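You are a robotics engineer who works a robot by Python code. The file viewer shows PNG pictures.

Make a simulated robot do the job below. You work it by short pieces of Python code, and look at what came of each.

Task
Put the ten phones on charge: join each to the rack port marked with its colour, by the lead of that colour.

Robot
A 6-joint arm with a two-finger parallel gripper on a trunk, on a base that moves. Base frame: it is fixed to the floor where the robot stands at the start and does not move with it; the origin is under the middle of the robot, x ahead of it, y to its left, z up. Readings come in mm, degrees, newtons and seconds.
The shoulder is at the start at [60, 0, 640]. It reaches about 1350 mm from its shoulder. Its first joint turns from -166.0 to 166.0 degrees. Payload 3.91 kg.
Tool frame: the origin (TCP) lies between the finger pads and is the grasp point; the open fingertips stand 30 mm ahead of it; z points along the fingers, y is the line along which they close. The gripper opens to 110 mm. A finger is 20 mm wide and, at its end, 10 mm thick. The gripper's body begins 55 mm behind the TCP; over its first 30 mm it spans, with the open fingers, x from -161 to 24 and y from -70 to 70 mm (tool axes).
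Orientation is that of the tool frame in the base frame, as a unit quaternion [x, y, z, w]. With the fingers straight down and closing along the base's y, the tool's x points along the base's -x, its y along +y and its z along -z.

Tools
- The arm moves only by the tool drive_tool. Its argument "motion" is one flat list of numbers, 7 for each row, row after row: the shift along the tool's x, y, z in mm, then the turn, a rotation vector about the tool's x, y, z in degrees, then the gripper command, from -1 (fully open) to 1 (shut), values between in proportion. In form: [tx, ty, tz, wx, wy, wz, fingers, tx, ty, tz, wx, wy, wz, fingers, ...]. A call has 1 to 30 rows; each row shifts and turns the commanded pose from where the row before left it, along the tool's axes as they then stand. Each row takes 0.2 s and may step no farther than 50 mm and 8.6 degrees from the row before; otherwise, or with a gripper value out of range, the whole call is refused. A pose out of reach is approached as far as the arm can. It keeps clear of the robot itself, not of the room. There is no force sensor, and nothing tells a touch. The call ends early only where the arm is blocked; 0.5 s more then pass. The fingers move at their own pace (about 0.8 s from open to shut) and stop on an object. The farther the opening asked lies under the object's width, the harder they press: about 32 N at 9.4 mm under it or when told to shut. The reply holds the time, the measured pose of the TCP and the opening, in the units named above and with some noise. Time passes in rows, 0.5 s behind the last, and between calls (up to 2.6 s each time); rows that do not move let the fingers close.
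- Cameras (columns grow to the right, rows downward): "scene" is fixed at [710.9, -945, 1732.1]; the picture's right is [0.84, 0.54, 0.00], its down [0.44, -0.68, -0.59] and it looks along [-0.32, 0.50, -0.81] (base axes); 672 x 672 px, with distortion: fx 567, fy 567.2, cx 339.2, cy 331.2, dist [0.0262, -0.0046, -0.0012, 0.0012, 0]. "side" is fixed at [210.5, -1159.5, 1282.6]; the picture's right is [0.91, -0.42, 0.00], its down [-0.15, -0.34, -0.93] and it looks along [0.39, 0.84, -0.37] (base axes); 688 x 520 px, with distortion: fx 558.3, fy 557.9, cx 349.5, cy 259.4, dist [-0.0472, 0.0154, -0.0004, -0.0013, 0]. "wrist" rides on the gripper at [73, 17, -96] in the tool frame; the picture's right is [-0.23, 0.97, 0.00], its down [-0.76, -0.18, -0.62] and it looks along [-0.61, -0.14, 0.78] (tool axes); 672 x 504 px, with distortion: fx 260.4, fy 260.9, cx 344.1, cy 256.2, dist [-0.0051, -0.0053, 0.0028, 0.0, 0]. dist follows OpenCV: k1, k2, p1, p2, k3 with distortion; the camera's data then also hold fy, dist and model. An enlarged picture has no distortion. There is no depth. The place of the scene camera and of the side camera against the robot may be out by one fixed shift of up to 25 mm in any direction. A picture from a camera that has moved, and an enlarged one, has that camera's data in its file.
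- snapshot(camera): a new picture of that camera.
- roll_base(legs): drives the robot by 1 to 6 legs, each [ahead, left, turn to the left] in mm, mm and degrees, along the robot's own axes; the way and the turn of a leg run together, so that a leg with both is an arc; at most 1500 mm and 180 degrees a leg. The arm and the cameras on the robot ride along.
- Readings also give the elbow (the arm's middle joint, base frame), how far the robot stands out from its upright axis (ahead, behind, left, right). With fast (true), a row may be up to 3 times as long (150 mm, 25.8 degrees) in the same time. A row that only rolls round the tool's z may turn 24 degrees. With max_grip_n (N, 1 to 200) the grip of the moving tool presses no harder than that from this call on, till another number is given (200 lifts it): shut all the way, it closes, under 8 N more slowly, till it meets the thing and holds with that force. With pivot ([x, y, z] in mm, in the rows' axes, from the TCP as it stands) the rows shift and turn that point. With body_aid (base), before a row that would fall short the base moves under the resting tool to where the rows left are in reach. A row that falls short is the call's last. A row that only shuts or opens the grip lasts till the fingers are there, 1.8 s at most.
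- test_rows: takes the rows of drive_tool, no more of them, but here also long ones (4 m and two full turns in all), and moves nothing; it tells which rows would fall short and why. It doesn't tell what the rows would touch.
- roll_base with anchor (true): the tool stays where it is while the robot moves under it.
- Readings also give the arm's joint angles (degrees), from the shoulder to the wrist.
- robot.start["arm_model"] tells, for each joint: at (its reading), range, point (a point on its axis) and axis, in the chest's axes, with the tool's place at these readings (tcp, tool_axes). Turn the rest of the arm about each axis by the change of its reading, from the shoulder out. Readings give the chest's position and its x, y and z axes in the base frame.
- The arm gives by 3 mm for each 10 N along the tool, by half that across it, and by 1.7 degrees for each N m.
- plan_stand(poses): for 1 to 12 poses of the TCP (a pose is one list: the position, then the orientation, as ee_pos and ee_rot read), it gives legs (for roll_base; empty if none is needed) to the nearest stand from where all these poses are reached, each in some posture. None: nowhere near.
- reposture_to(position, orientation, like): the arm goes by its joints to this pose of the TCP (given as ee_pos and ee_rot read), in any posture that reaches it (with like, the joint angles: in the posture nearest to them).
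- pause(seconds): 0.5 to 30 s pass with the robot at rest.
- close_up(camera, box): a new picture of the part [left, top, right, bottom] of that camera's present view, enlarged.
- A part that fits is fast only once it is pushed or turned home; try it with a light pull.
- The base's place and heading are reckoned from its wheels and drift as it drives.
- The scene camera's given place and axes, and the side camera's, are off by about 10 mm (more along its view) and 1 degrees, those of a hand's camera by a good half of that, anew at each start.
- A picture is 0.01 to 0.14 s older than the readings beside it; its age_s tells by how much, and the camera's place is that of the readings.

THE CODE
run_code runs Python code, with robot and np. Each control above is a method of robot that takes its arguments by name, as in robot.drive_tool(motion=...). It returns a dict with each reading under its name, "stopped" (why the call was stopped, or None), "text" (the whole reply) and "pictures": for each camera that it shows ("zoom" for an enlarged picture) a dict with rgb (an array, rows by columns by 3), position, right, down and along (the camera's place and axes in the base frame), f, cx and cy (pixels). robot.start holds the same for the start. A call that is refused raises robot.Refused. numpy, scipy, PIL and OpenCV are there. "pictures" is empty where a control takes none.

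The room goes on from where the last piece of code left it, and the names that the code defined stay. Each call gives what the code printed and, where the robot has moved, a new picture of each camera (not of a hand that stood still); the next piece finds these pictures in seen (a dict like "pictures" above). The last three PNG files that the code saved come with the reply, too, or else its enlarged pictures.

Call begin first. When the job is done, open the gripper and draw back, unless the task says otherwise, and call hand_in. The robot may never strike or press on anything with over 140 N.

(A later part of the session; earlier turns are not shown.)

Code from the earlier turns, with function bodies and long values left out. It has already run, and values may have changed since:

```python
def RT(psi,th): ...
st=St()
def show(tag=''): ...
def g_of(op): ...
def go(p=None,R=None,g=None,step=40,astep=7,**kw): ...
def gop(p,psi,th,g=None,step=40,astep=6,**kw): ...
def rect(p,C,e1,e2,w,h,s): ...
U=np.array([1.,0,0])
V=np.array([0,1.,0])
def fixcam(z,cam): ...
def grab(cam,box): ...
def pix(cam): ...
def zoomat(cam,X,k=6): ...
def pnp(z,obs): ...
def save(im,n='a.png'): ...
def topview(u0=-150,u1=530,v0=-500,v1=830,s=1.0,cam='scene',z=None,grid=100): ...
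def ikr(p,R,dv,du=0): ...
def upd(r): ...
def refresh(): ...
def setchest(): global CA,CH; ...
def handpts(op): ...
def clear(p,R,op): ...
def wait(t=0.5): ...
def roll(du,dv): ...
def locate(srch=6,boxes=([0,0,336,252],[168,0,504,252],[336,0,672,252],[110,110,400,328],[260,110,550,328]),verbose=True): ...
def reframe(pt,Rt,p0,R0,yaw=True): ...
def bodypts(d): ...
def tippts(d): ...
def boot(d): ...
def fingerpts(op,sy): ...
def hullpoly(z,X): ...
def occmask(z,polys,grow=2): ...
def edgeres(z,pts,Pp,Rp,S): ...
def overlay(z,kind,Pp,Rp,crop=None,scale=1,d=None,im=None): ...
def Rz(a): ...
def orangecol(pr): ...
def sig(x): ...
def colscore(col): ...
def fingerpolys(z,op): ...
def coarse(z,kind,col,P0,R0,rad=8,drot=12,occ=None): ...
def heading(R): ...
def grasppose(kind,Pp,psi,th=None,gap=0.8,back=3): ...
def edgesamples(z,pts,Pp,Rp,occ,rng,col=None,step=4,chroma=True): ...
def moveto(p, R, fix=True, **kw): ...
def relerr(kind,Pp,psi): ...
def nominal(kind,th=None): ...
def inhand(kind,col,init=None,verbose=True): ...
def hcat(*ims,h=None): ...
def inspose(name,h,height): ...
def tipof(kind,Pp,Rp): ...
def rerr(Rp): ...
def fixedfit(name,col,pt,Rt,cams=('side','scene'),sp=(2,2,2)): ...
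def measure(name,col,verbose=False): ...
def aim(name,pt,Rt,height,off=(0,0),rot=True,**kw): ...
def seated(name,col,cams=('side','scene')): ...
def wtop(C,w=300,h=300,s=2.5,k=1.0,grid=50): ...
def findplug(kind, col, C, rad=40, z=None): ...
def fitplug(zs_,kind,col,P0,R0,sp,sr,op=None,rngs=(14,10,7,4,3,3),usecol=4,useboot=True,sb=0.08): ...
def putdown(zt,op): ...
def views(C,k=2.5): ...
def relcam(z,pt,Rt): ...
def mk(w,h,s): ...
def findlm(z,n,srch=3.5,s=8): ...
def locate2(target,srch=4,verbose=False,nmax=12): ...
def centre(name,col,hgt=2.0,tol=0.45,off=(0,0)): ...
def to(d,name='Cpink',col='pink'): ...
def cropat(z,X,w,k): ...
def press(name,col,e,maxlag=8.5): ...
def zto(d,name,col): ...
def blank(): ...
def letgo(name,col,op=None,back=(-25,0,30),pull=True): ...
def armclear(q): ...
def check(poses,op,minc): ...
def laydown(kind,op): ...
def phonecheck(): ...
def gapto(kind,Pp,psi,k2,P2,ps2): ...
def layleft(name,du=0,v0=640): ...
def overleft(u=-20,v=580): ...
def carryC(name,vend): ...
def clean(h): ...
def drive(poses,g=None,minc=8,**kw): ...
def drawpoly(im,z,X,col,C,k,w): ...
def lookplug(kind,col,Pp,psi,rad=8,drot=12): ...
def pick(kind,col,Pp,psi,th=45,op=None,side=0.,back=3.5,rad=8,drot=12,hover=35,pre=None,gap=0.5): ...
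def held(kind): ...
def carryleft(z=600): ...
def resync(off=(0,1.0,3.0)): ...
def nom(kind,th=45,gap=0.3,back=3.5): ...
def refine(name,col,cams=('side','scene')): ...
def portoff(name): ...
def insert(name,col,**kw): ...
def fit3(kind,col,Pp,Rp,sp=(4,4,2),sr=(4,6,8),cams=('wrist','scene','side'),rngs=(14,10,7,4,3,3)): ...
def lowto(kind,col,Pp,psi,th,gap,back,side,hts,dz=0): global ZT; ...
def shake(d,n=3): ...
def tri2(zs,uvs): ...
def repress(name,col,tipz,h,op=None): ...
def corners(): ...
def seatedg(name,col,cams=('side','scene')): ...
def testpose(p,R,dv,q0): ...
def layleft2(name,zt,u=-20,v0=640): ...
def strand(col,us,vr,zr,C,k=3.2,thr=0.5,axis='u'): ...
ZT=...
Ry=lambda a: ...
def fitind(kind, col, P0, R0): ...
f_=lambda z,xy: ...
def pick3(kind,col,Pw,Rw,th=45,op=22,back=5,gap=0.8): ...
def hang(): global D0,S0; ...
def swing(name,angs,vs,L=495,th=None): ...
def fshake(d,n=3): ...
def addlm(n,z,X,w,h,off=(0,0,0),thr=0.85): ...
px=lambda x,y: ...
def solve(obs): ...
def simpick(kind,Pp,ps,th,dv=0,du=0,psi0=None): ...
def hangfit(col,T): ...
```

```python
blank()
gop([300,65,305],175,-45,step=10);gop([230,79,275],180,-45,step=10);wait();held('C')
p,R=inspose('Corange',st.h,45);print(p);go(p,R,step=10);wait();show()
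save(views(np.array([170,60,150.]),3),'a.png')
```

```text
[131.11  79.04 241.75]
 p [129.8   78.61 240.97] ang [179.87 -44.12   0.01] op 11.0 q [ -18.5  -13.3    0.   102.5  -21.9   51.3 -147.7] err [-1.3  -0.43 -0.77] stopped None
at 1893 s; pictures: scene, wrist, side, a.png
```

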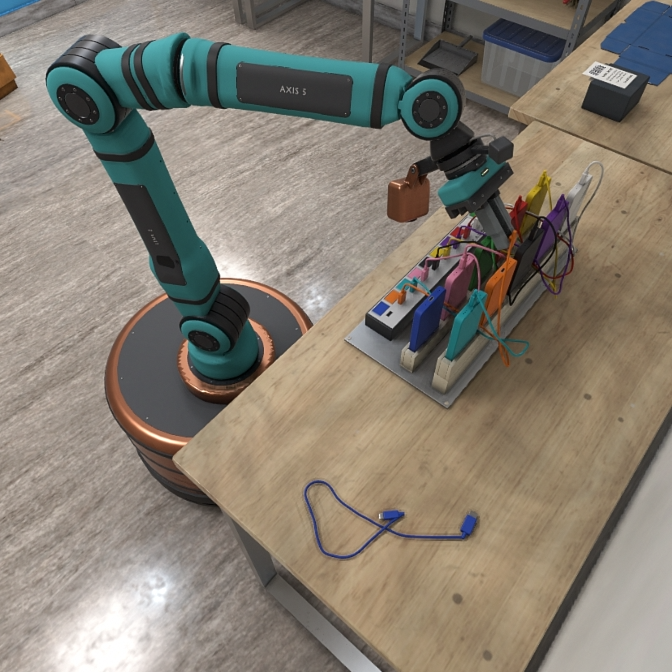

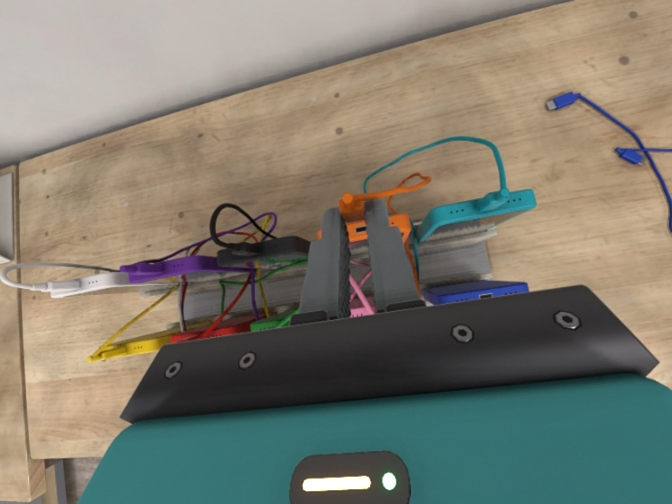

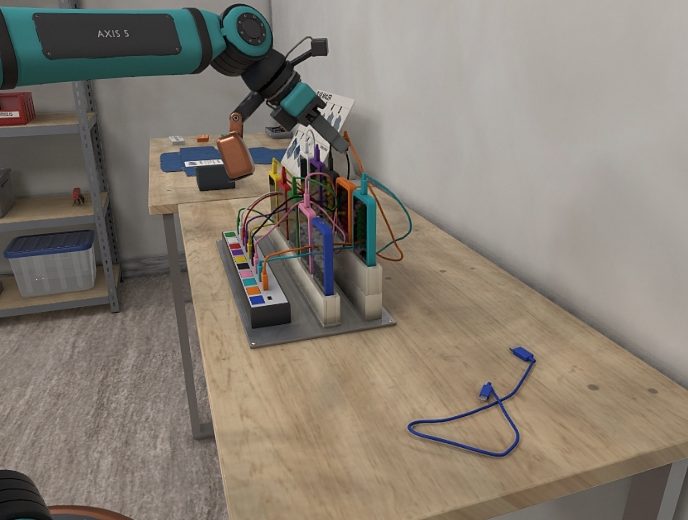

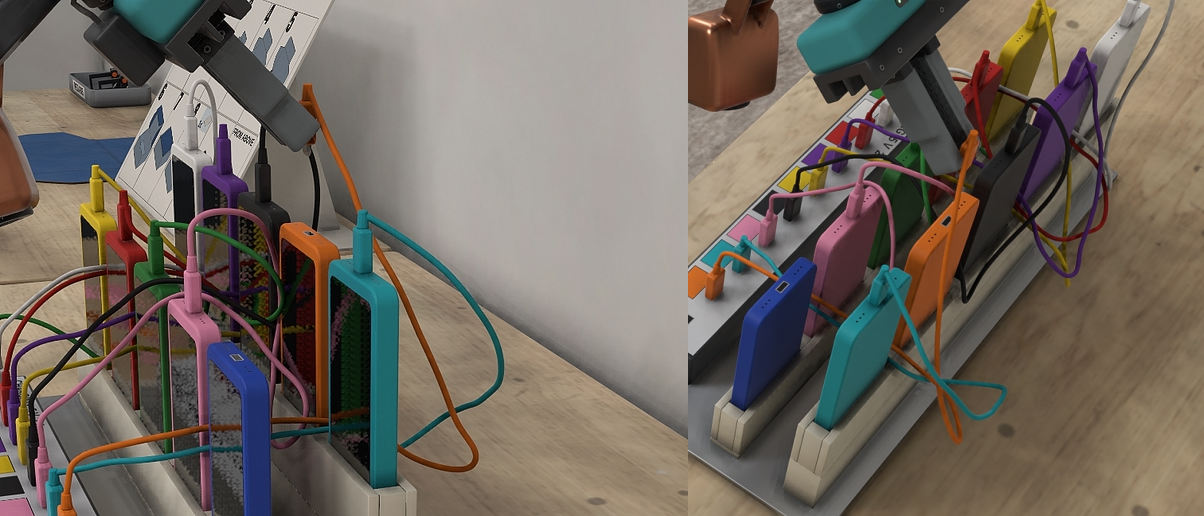

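```python
blank()
p,R=inspose('Corange',st.h,25);go(p,R,step=8);wait()
pt,Rt,im=refine('Corange','orange'); save(im,'a.png'); measure('Corange','orange',verbose=True); corners(); phonecheck(); print(portoff('Corange'))
```

```text
refine x [-1.29  0.13 -0.15 -0.   -0.53 -0.07  0.    0.01  0.08] [22, 48, 55] 0.65
  marks ['Dteal1', 'Dteal-1', 'Dwhite-1', 'K1', 'K0', 'K3'] e [0.36 0.71 1.19 0.66 0.36 0.98] dp [ 0.39 -1.18  1.34] dr [ 0.04 -0.07 -0.01]
  wrist: tip [-1.71 -1.82 25.08] rot [0.01 0.89 0.05]
finger corners in plug frame [[13.3, -0.2, 11.2], [-0.8, -0.2, -2.9]]
blue [-0.03  0.05]; pink [0.11 0.11]; green None; red [ 0.06 -0.4 ]; yellow [-0.43  0.34]; teal [-0.1   0.19]; orange [ 0.04 -0.05]; black None; purple [-0.14 -0.12]; white [ 0.32 -0.06]; 
  port offset [[0.04, -0.03], [0.05, -0.07]]
[ 0.04 -0.05]
at 1895 s; pictures: scene, wrist, side, a.png
```

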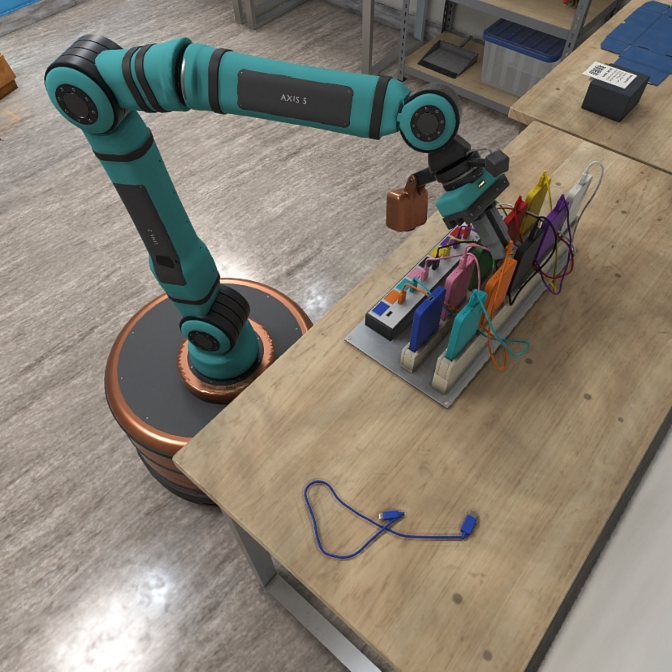

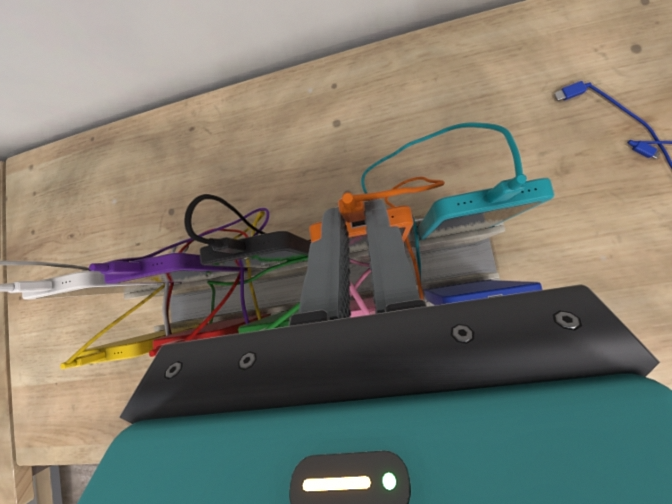

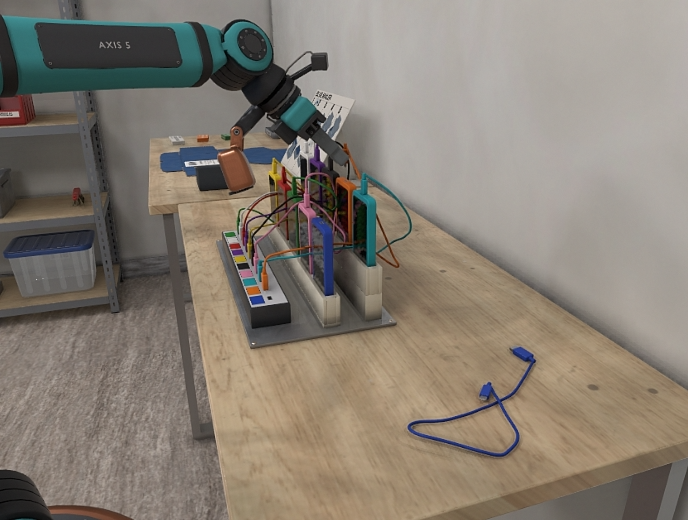

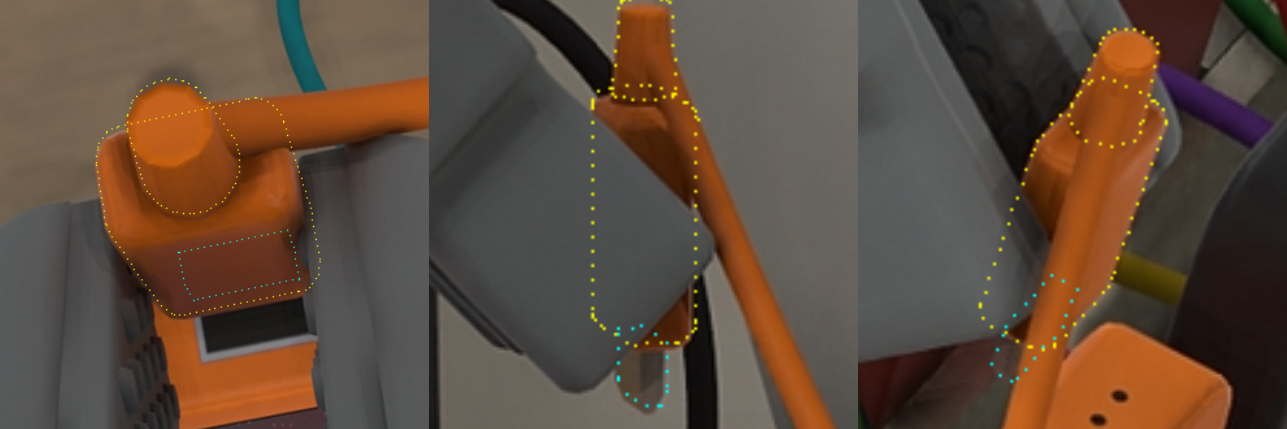

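```python
blank()
st.h=(st.h[0]+st.h[1]@np.array([0.45,0,0]),st.h[1])
im=insert('Corange','orange');save(im,'a.png');show();phonecheck()
```

```text
port offset [[0.04, -0.03], [0.05, -0.07]]
  wrist: tip [-1.72 -1.82 24.63] rot [0.01 0.89 0.05]
  wrist: tip [-0.17  0.38  8.18] rot [ 0.19 -0.08  0.04]
  wrist: tip [-0.47 -0.62  3.37] rot [ 0.19 -0.07  0.02]
  wrist: tip [ 0.56 -0.21  2.17] rot [ 0.19 -0.08  0.03]
  wrist: tip [0.19 0.38 1.91] rot [ 0.19 -0.07  0.03]
cmd -5.0  wrist: tip [-0.01  0.15 -1.48] rot [ 0.28 -0.51  0.04]
cmd -9.5  wrist: tip [-0.2  -0.19 -5.54] rot [ 0.27 -0.65  0.05]
cmd -11.5  wrist: tip [-0.25 -0.39 -6.77] rot [ 0.3  -0.75  0.07]
cmd -13.5  marks ['Dteal1', 'Dteal-1', 'Dpurple-1', 'Dyellow-1'] e [1.1  0.64 0.8  0.55] dp [ 2.19 -0.31  2.1 ] dr [ 0.01 -0.13 -0.01]
  wrist: tip [ 0.07 -0.05 -6.63] rot [ 0.13 -0.97 -0.12]
cmd -4.9  wrist: tip [ 0.07  0.1  -5.73] rot [0.22 0.01 0.02]
seated? Corange tip [-0.46  0.41 -6.56] rot [ 0.23  0.17 -0.69] 163 0.42
 p [ 94.11  78.8  225.43] ang [179.95 -45.26  -0.15] op 19.2 q [ -20.8  -16.7    0.   107.2  -24.6   50.1 -143.9] err [-1.45 -2.11 -1.64] stopped None
blue [-0.02  0.05]; pink [0.11 0.1 ]; green None; red [ 0.06 -0.4 ]; yellow [-0.43  0.34]; teal [-0.1   0.19]; orange [-0.29  0.33]; black None; purple [-0.14 -0.11]; white [ 0.32 -0.06];
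at 1911 s; pictures: scene, wrist, side, a.png
```

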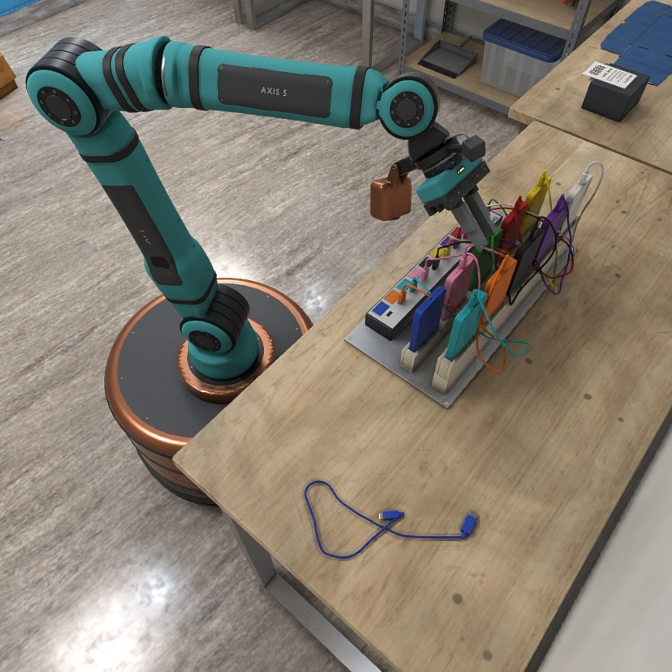

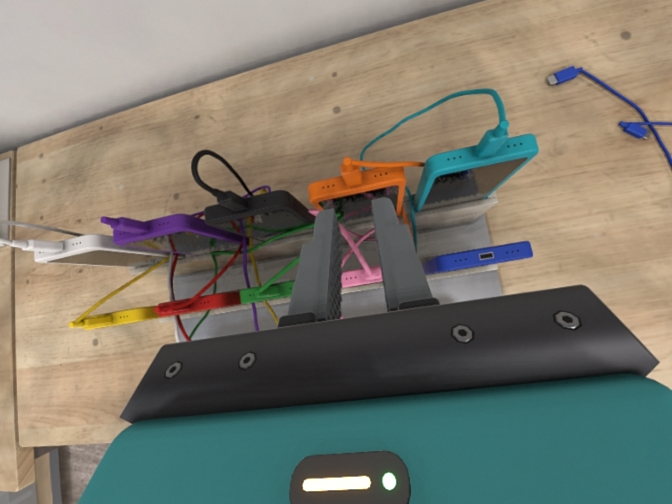

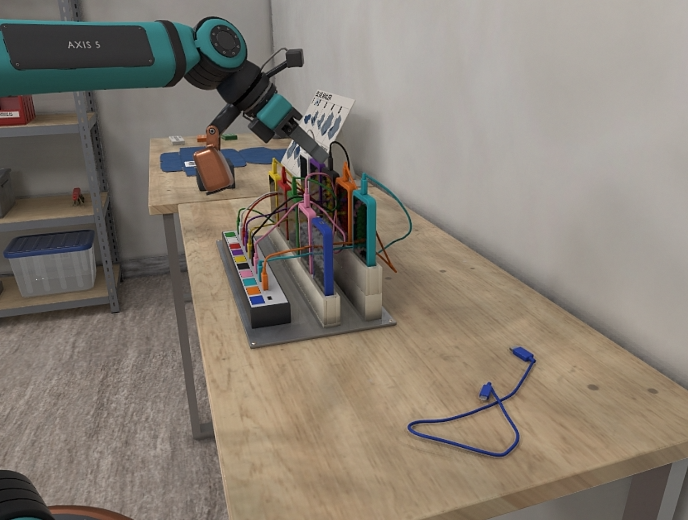

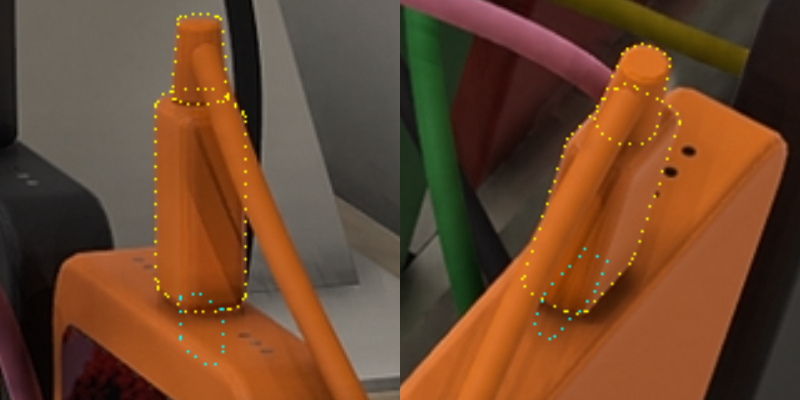

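```python
blank()
gop([60,60,290],180,-45,step=15);gop([60,-150,300],140,-10,g=g_of(22));gop([250,-330,170],95,15);wait();show()
save(wtop([220,-300],w=300,h=330,s=2.5),'a.png')
save(views(np.array([230,-300,ZT]),5),'b.png')
Pp,ps=findplug('A','blue',[324,-228],30);Pp,ps,im=lookplug('A','blue',Pp,ps);save(im,'c.png')
```

```text
p [ 248.86 -330.94  165.68] ang [95.32 15.12 -0.02] op 22.3 q [  27.9   13.5    0.    75.7   13.6   97.3 -116.2] err [-1.14 -0.94 -4.32] stopped None
find A blue [ 324.  -227.   -37.7] 100 0.64
look A blue [ 323.77 -226.72  -37.8 ] psi 99.8 score 0.63 118 0.16 bias -0.21
at 1919 s; pictures: scene, wrist, side, a.png, b.png, c.png
```

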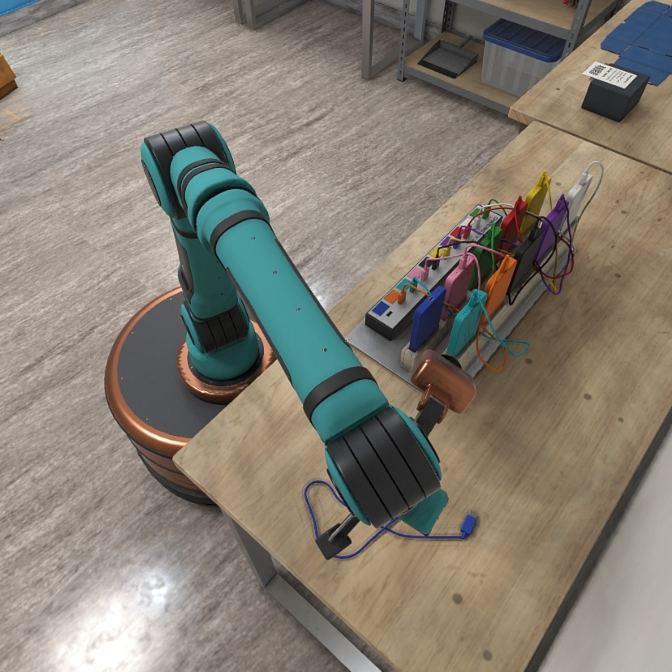

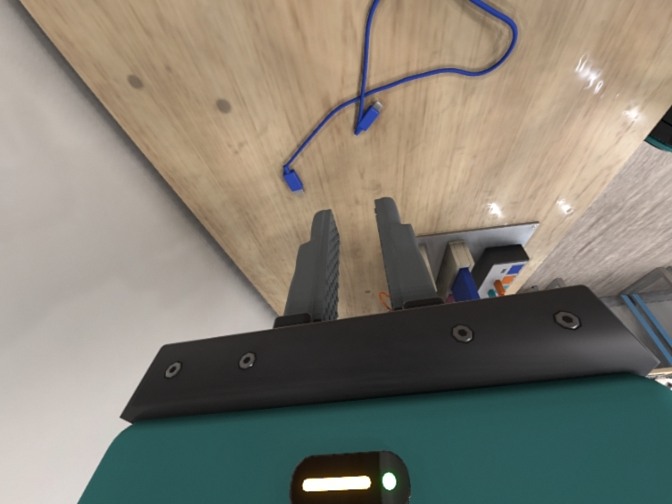

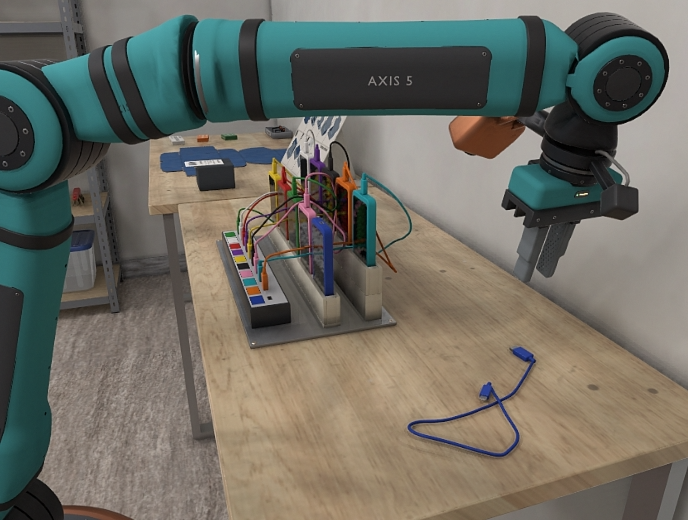

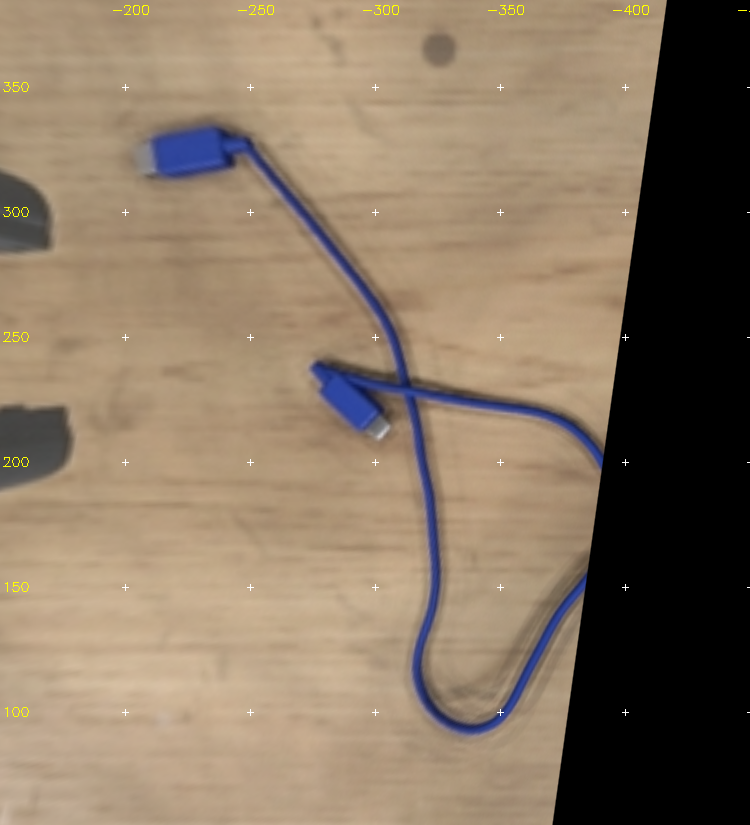

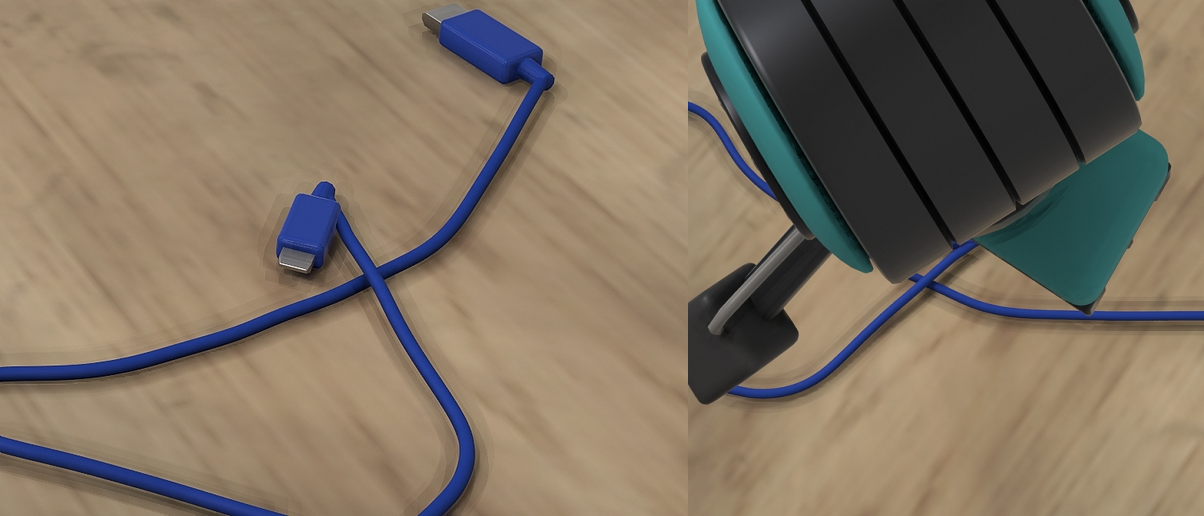

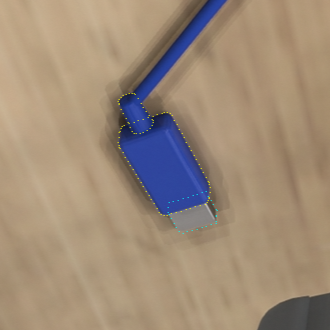

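```python
blank()
PA,psA=Pp.copy(),ps
def tipgo(X,psi,th,h,**kw):
    R=RT(psi,th);c=np.array([[x,0,30] for x in(-10,10)])@R.T;c=c[c[:,2].argmin()] if abs(th)>1 else c.mean(0)
    gop(np.array([X[0],X[1],ZT+h])-c,psi,th,**kw)
tipgo([223,-345],83,0,35,g=g_of(16));wait();show()
z=zoomat('wrist',np.array([223,-345,ZT+2]),3)
save(rect(z,np.array([223,-345,ZT+2.]),-V,-U,80,80,8),'a.png');save(views(np.array([223,-345,ZT+10]),6),'b.png')
```

```text
p [ 221.61 -345.6    20.05] ang [83.25  0.2   0.05] op 16.1 q [  26.     9.8    0.    95.1    0.3   75.1 -103.3] err [-1.39 -0.6  -2.75] stopped None
at 1921 s; pictures: scene, wrist, side, a.png, b.png
```

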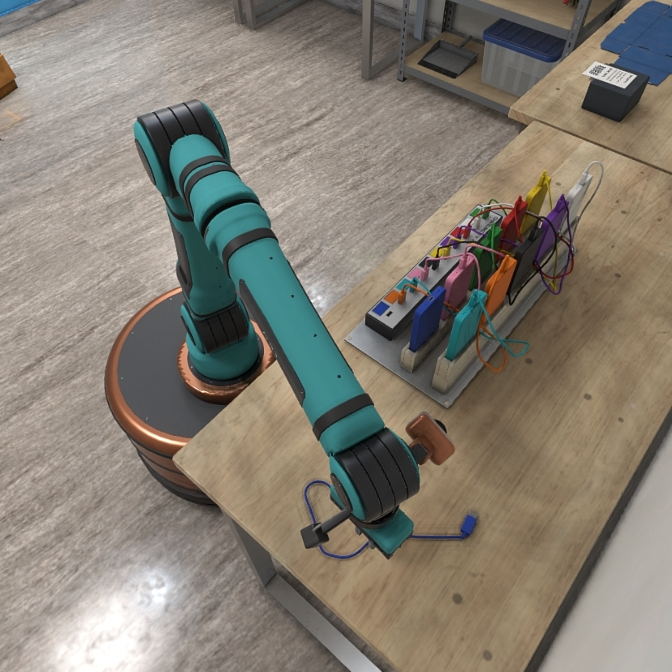

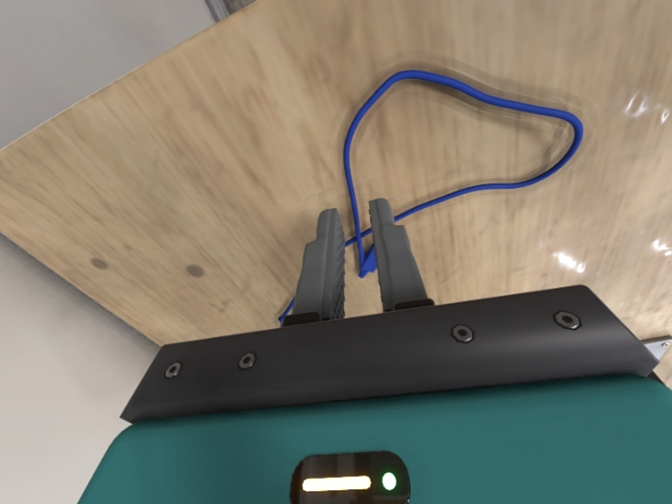

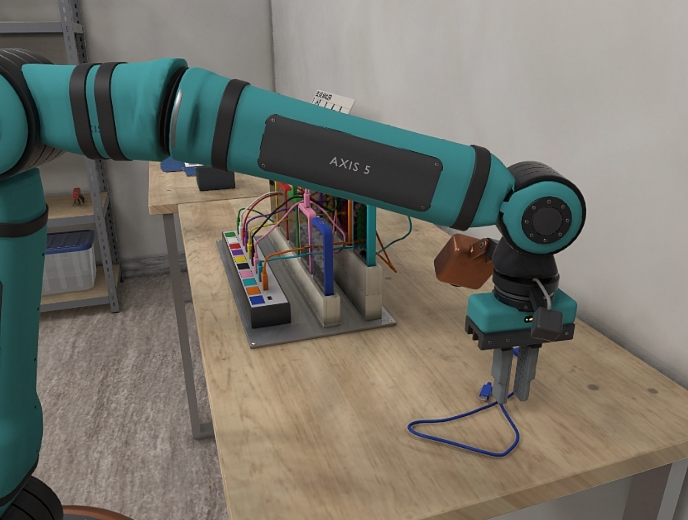

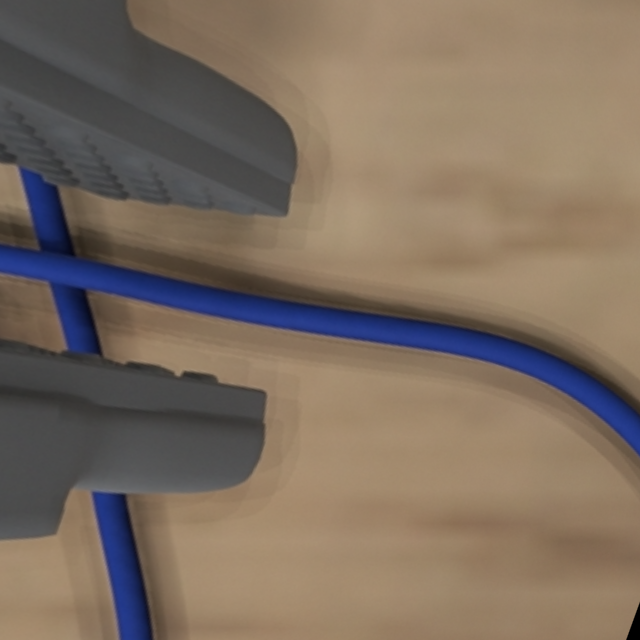

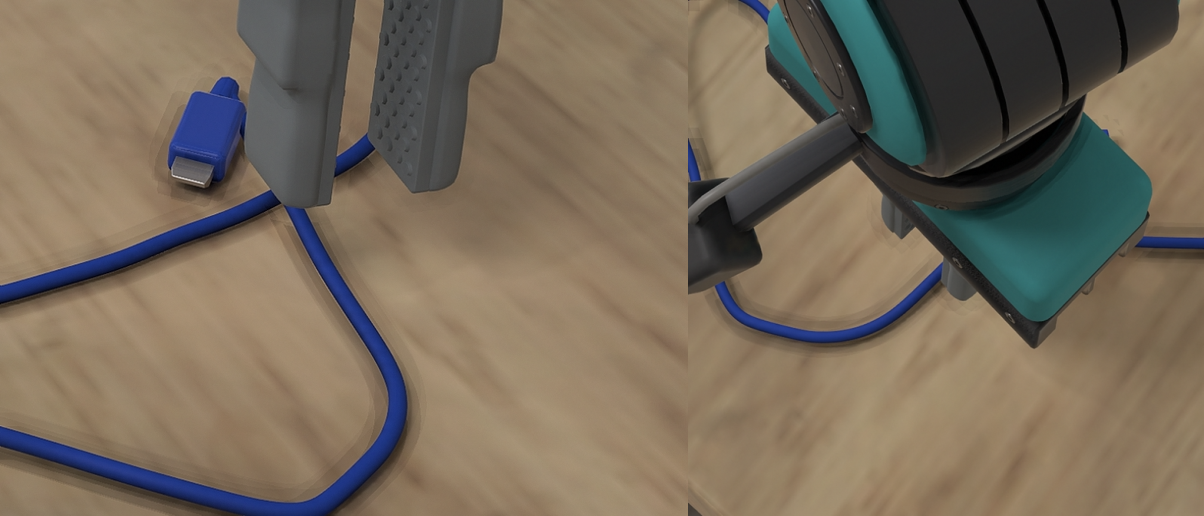

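```python
blank()
go(st.cp+[1.2,0,-(st.p[2]-30-ZT)+5],step=8,minc=-5);wait();print(st.p[2]-30-ZT)
i1=zoomat('side',np.array([223,-345,ZT+5]),6)['rgb']
go(st.cp+[0,0,-(st.p[2]-30-ZT)+0.5],step=3,minc=-5);wait();print(st.p[2]-30-ZT,st.p-st.cp)
go(g=g_of(0.5),minc=-5);wait(0.8);print('op',st.op)
i2=zoomat('side',np.array([223,-345,ZT+5]),6)['rgb']
go(st.cp+[0,0,25],step=5,minc=-5);wait();show()
save(np.hstack([i1[100:420,180:520],i2[100:420,180:520],zoomat('side',np.array([223,-345,ZT+25]),6)['rgb'][100:420,100:560]]),'a.png')
```

```text
6.4475814091725425
2.222622111921922 [-1.36 -1.36  0.42]
op 2.3
 p [ 223.16 -345.16   11.85] ang [83.35  0.13  0.1 ] op 2.3 q [  25.9   10.1    0.    95.6    0.2   74.1 -103.2] err [-1.04 -0.16 -2.76] stopped None
at 1927 s; pictures: scene, wrist, side, a.png
```

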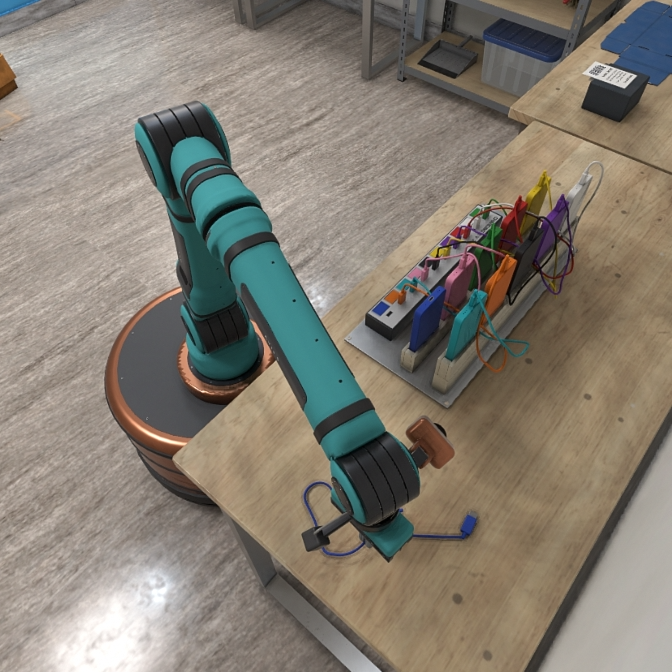

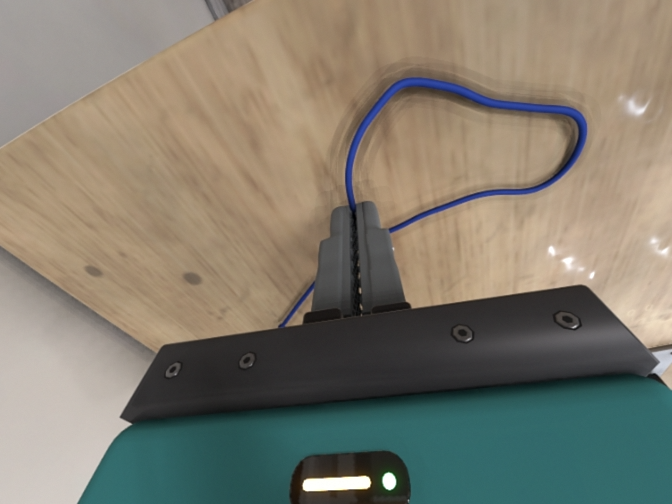

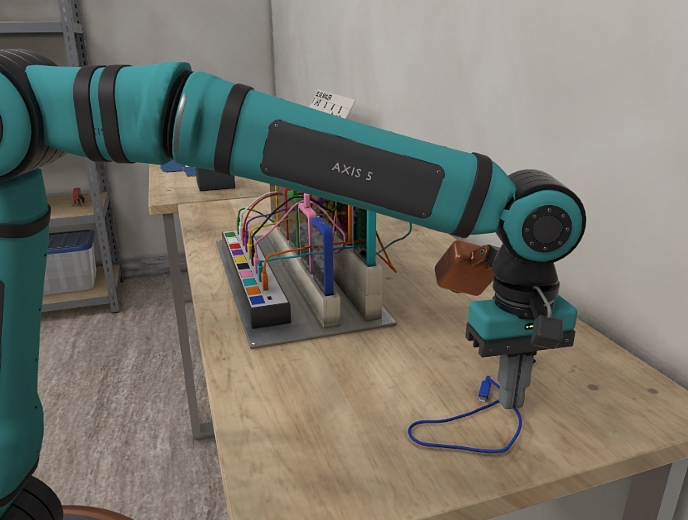

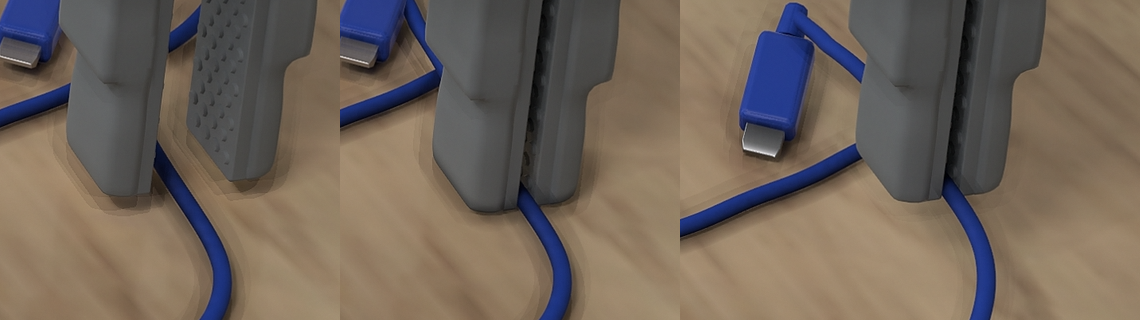

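```python
blank()
gop(st.cp+[0,0,55],83,0,step=8);gop([225,-380,st.cp[2]],10,0,step=6,astep=5);wait(1);show()
save(views(np.array([230,-350,ZT+30]),3.5),'a.png')
```

```text
p [ 223.92 -380.75   66.8 ] ang [10.34 -0.19  0.22] op 2.3 q [ 28.5  10.7   0.   89.    0.2  80.4 -32.8] err [-1.08 -0.75 -2.8 ] stopped None
at 1934 s; pictures: scene, wrist, side, a.png
```

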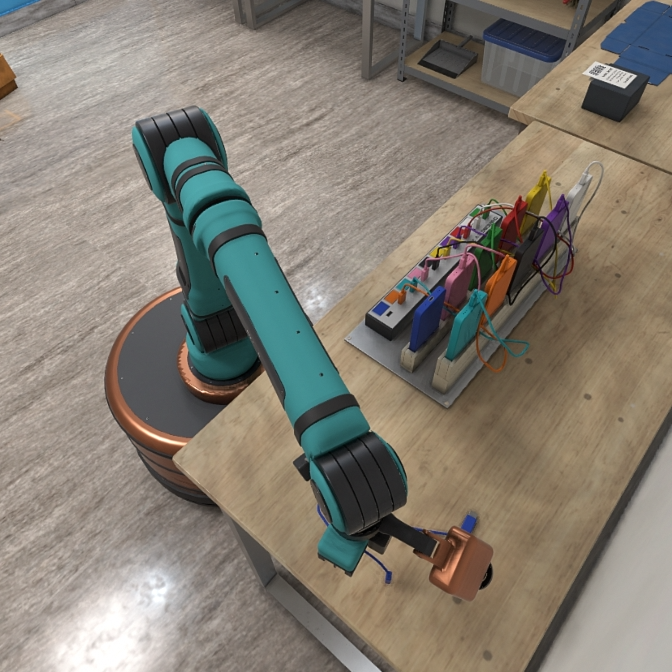

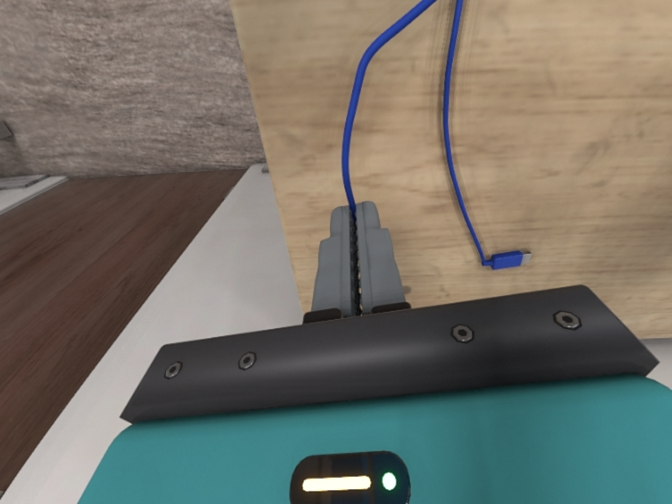

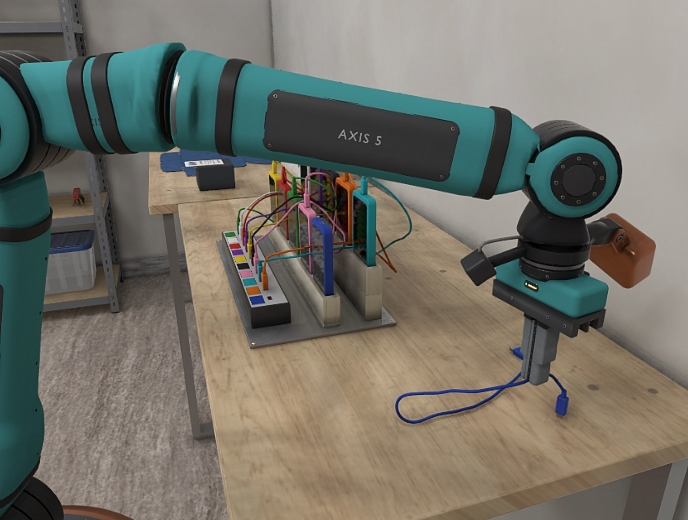

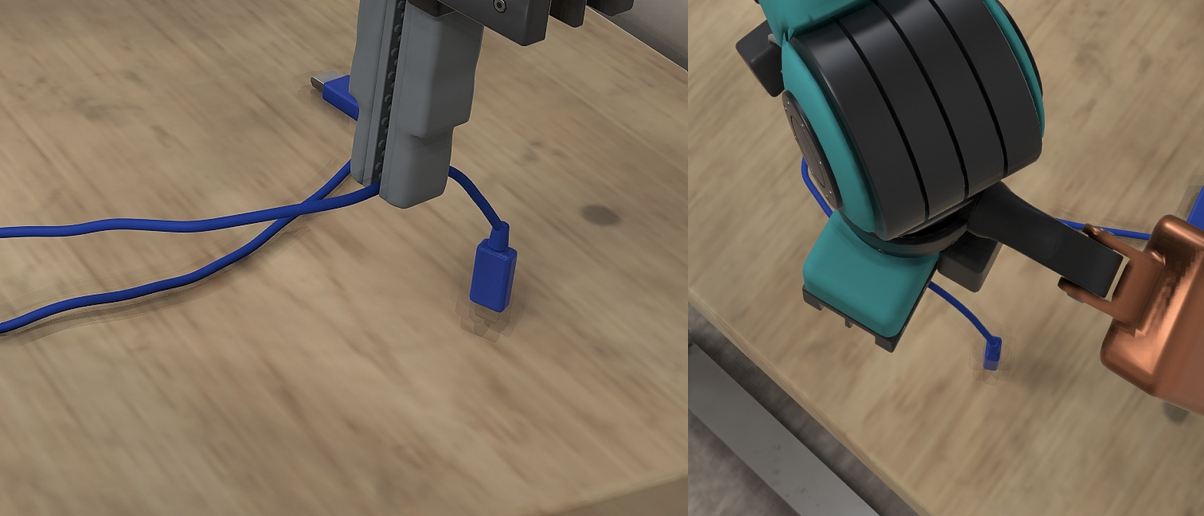

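```python
blank()
go(st.cp+[-5,0,-18],step=5);go(st.cp+[-25,0,-25],step=5);go(st.cp+[0,0,-(st.p[2]-30-ZT)+12],step=5,minc=0);go(g=g_of(22),minc=0);wait()
go(st.cp+[0,0,90],minc=0,step=20);gop([290,-310,110],100,25);wait();show()
save(wtop([220,-300],w=300,h=330,s=2.5),'a.png')
Pp,ps=findplug('A','blue',PA,20);Pp,ps,im=lookplug('A','blue',Pp,ps);save(im,'c.png')
```

```text
p [ 288.61 -309.52  109.36] ang [100.2   25.16  -0.04] op 22.4 q [  27.3   18.5    0.    76.1   21.5   98.2 -120.8] err [-1.39  0.48 -0.64] stopped None
find A blue [ 323.27 -224.22  -37.7 ] 100 0.66
look A blue [ 323.05 -224.    -37.79] psi 97.0 score 0.62 137 0.14 bias -0.08
at 1946 s; pictures: scene, wrist, side, a.png, c.png
```

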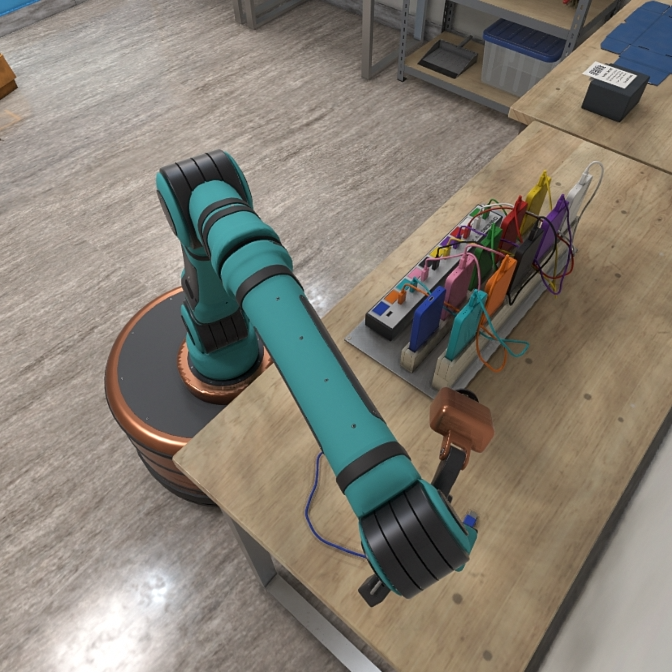

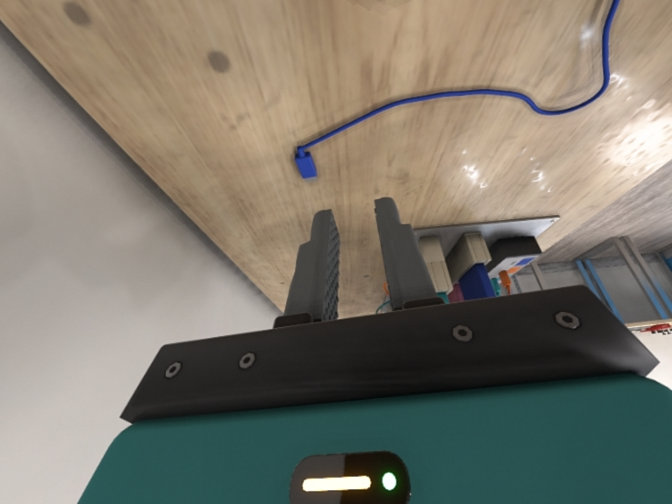

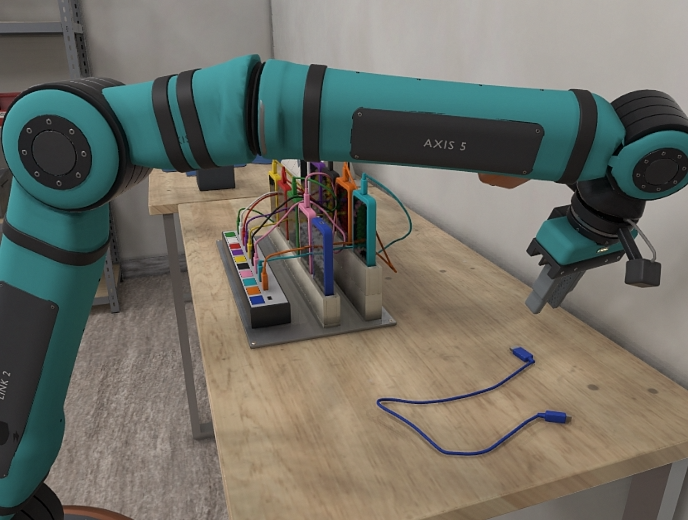

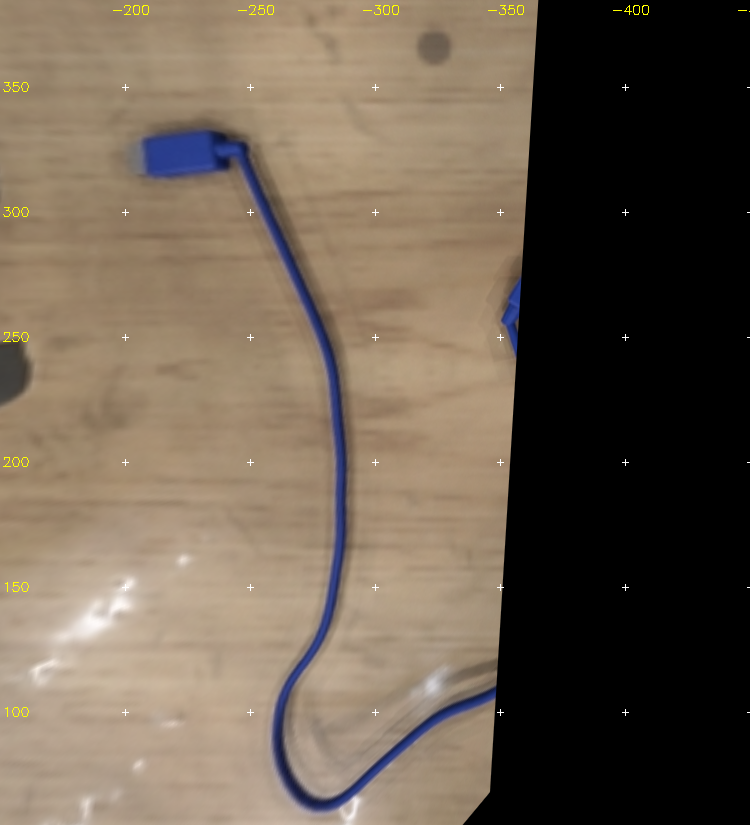

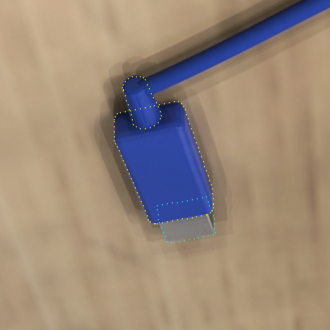

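```python
blank()
simpick('A',Pp,ps,45)
im=pick('A','blue',Pp,ps,th=45,back=5.5,gap=0.8);save(im,'a.png');show();corners()
```

```text
0 45 [  26.   24.    0.   85.   39.   94. -123.] True (np.float64(87.01401779808998), 'wall')
look A blue [ 323.27 -225.41  -37.75] psi 97.0 score 0.62 121 0.18 bias -0.05
look A blue [ 323.32 -226.32  -37.8 ] psi 96.7 score 0.55 107 0.41 bias -0.08
look A blue [ 323.23 -228.02  -38.03] psi 96.0 score 0.00 98 0.32 bias -0.11
  to go [-1.36  0.51  0.39] give -0.9
  opening 14.6
  in hand [-0.7   0.79  0.2 ] [ 0.02 -1.53  0.52]
 p [ 326.03 -247.06   -1.12] ang [96.52 45.52 -0.18] op 14.6 q [  26.1   23.8    0.    84.3   39.8   94.6 -121.7] err [-0.92 -0.33 -1.63] stopped None
finger corners in plug frame [[9.4, -0.0, 10.2], [-5.1, -0.0, -3.6]]
at 1954 s; pictures: scene, wrist, side, a.png
```

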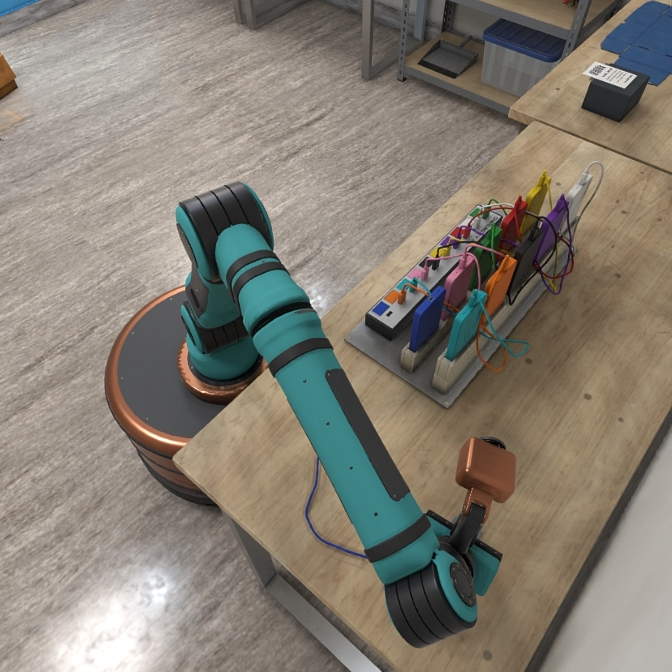

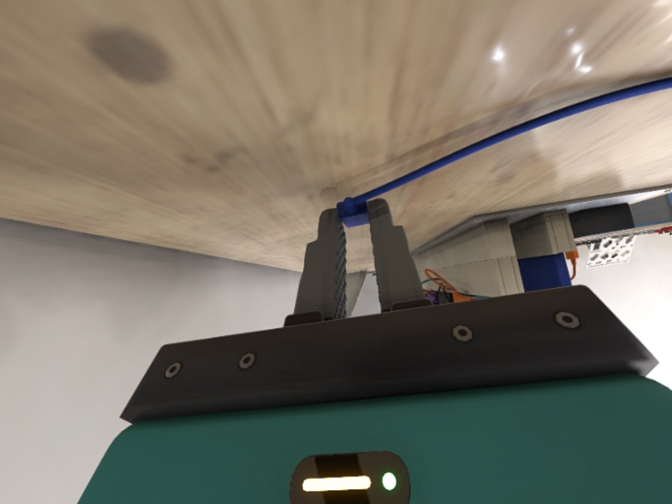

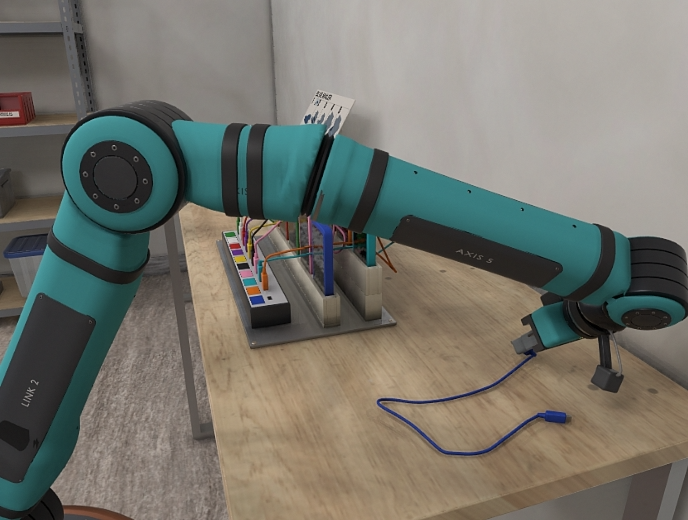

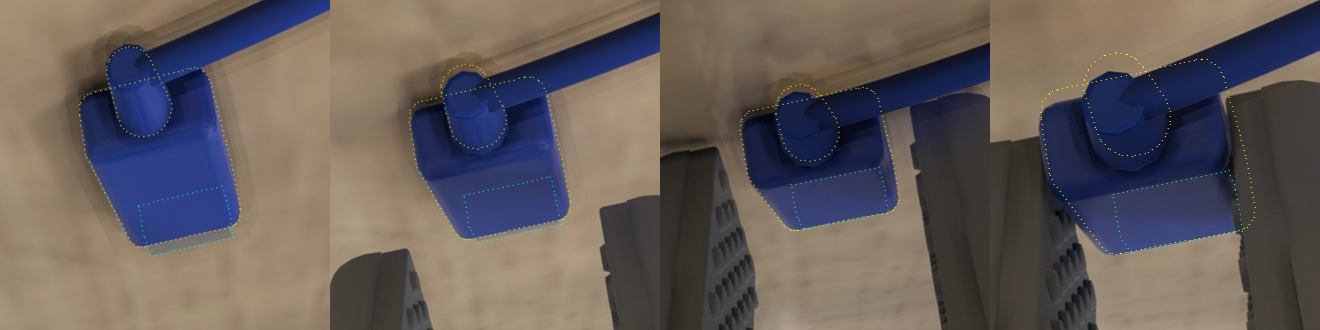

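```python
blank()
gop([300,-240,110],96,40,step=15);gop([150,-210,200],105,20,step=15);gop([-20,-160,200],135,-10,step=15);wait();held('A');show()
save(views(np.array([100,-220,60.]),1.8),'a.png')
save(zoomat('wrist',st.p+st.R@st.h[0],6)['rgb'],'b.png')
```

```text
p [ -21.96 -161.61  199.91] ang [134.99  -9.67   0.01] op 14.6 q [   9.9  -20.2    0.   106.5   -6.3   86.3 -138.8] err [-1.96 -1.61 -0.09] stopped None
at 1963 s; pictures: scene, wrist, side, a.png, b.png
```

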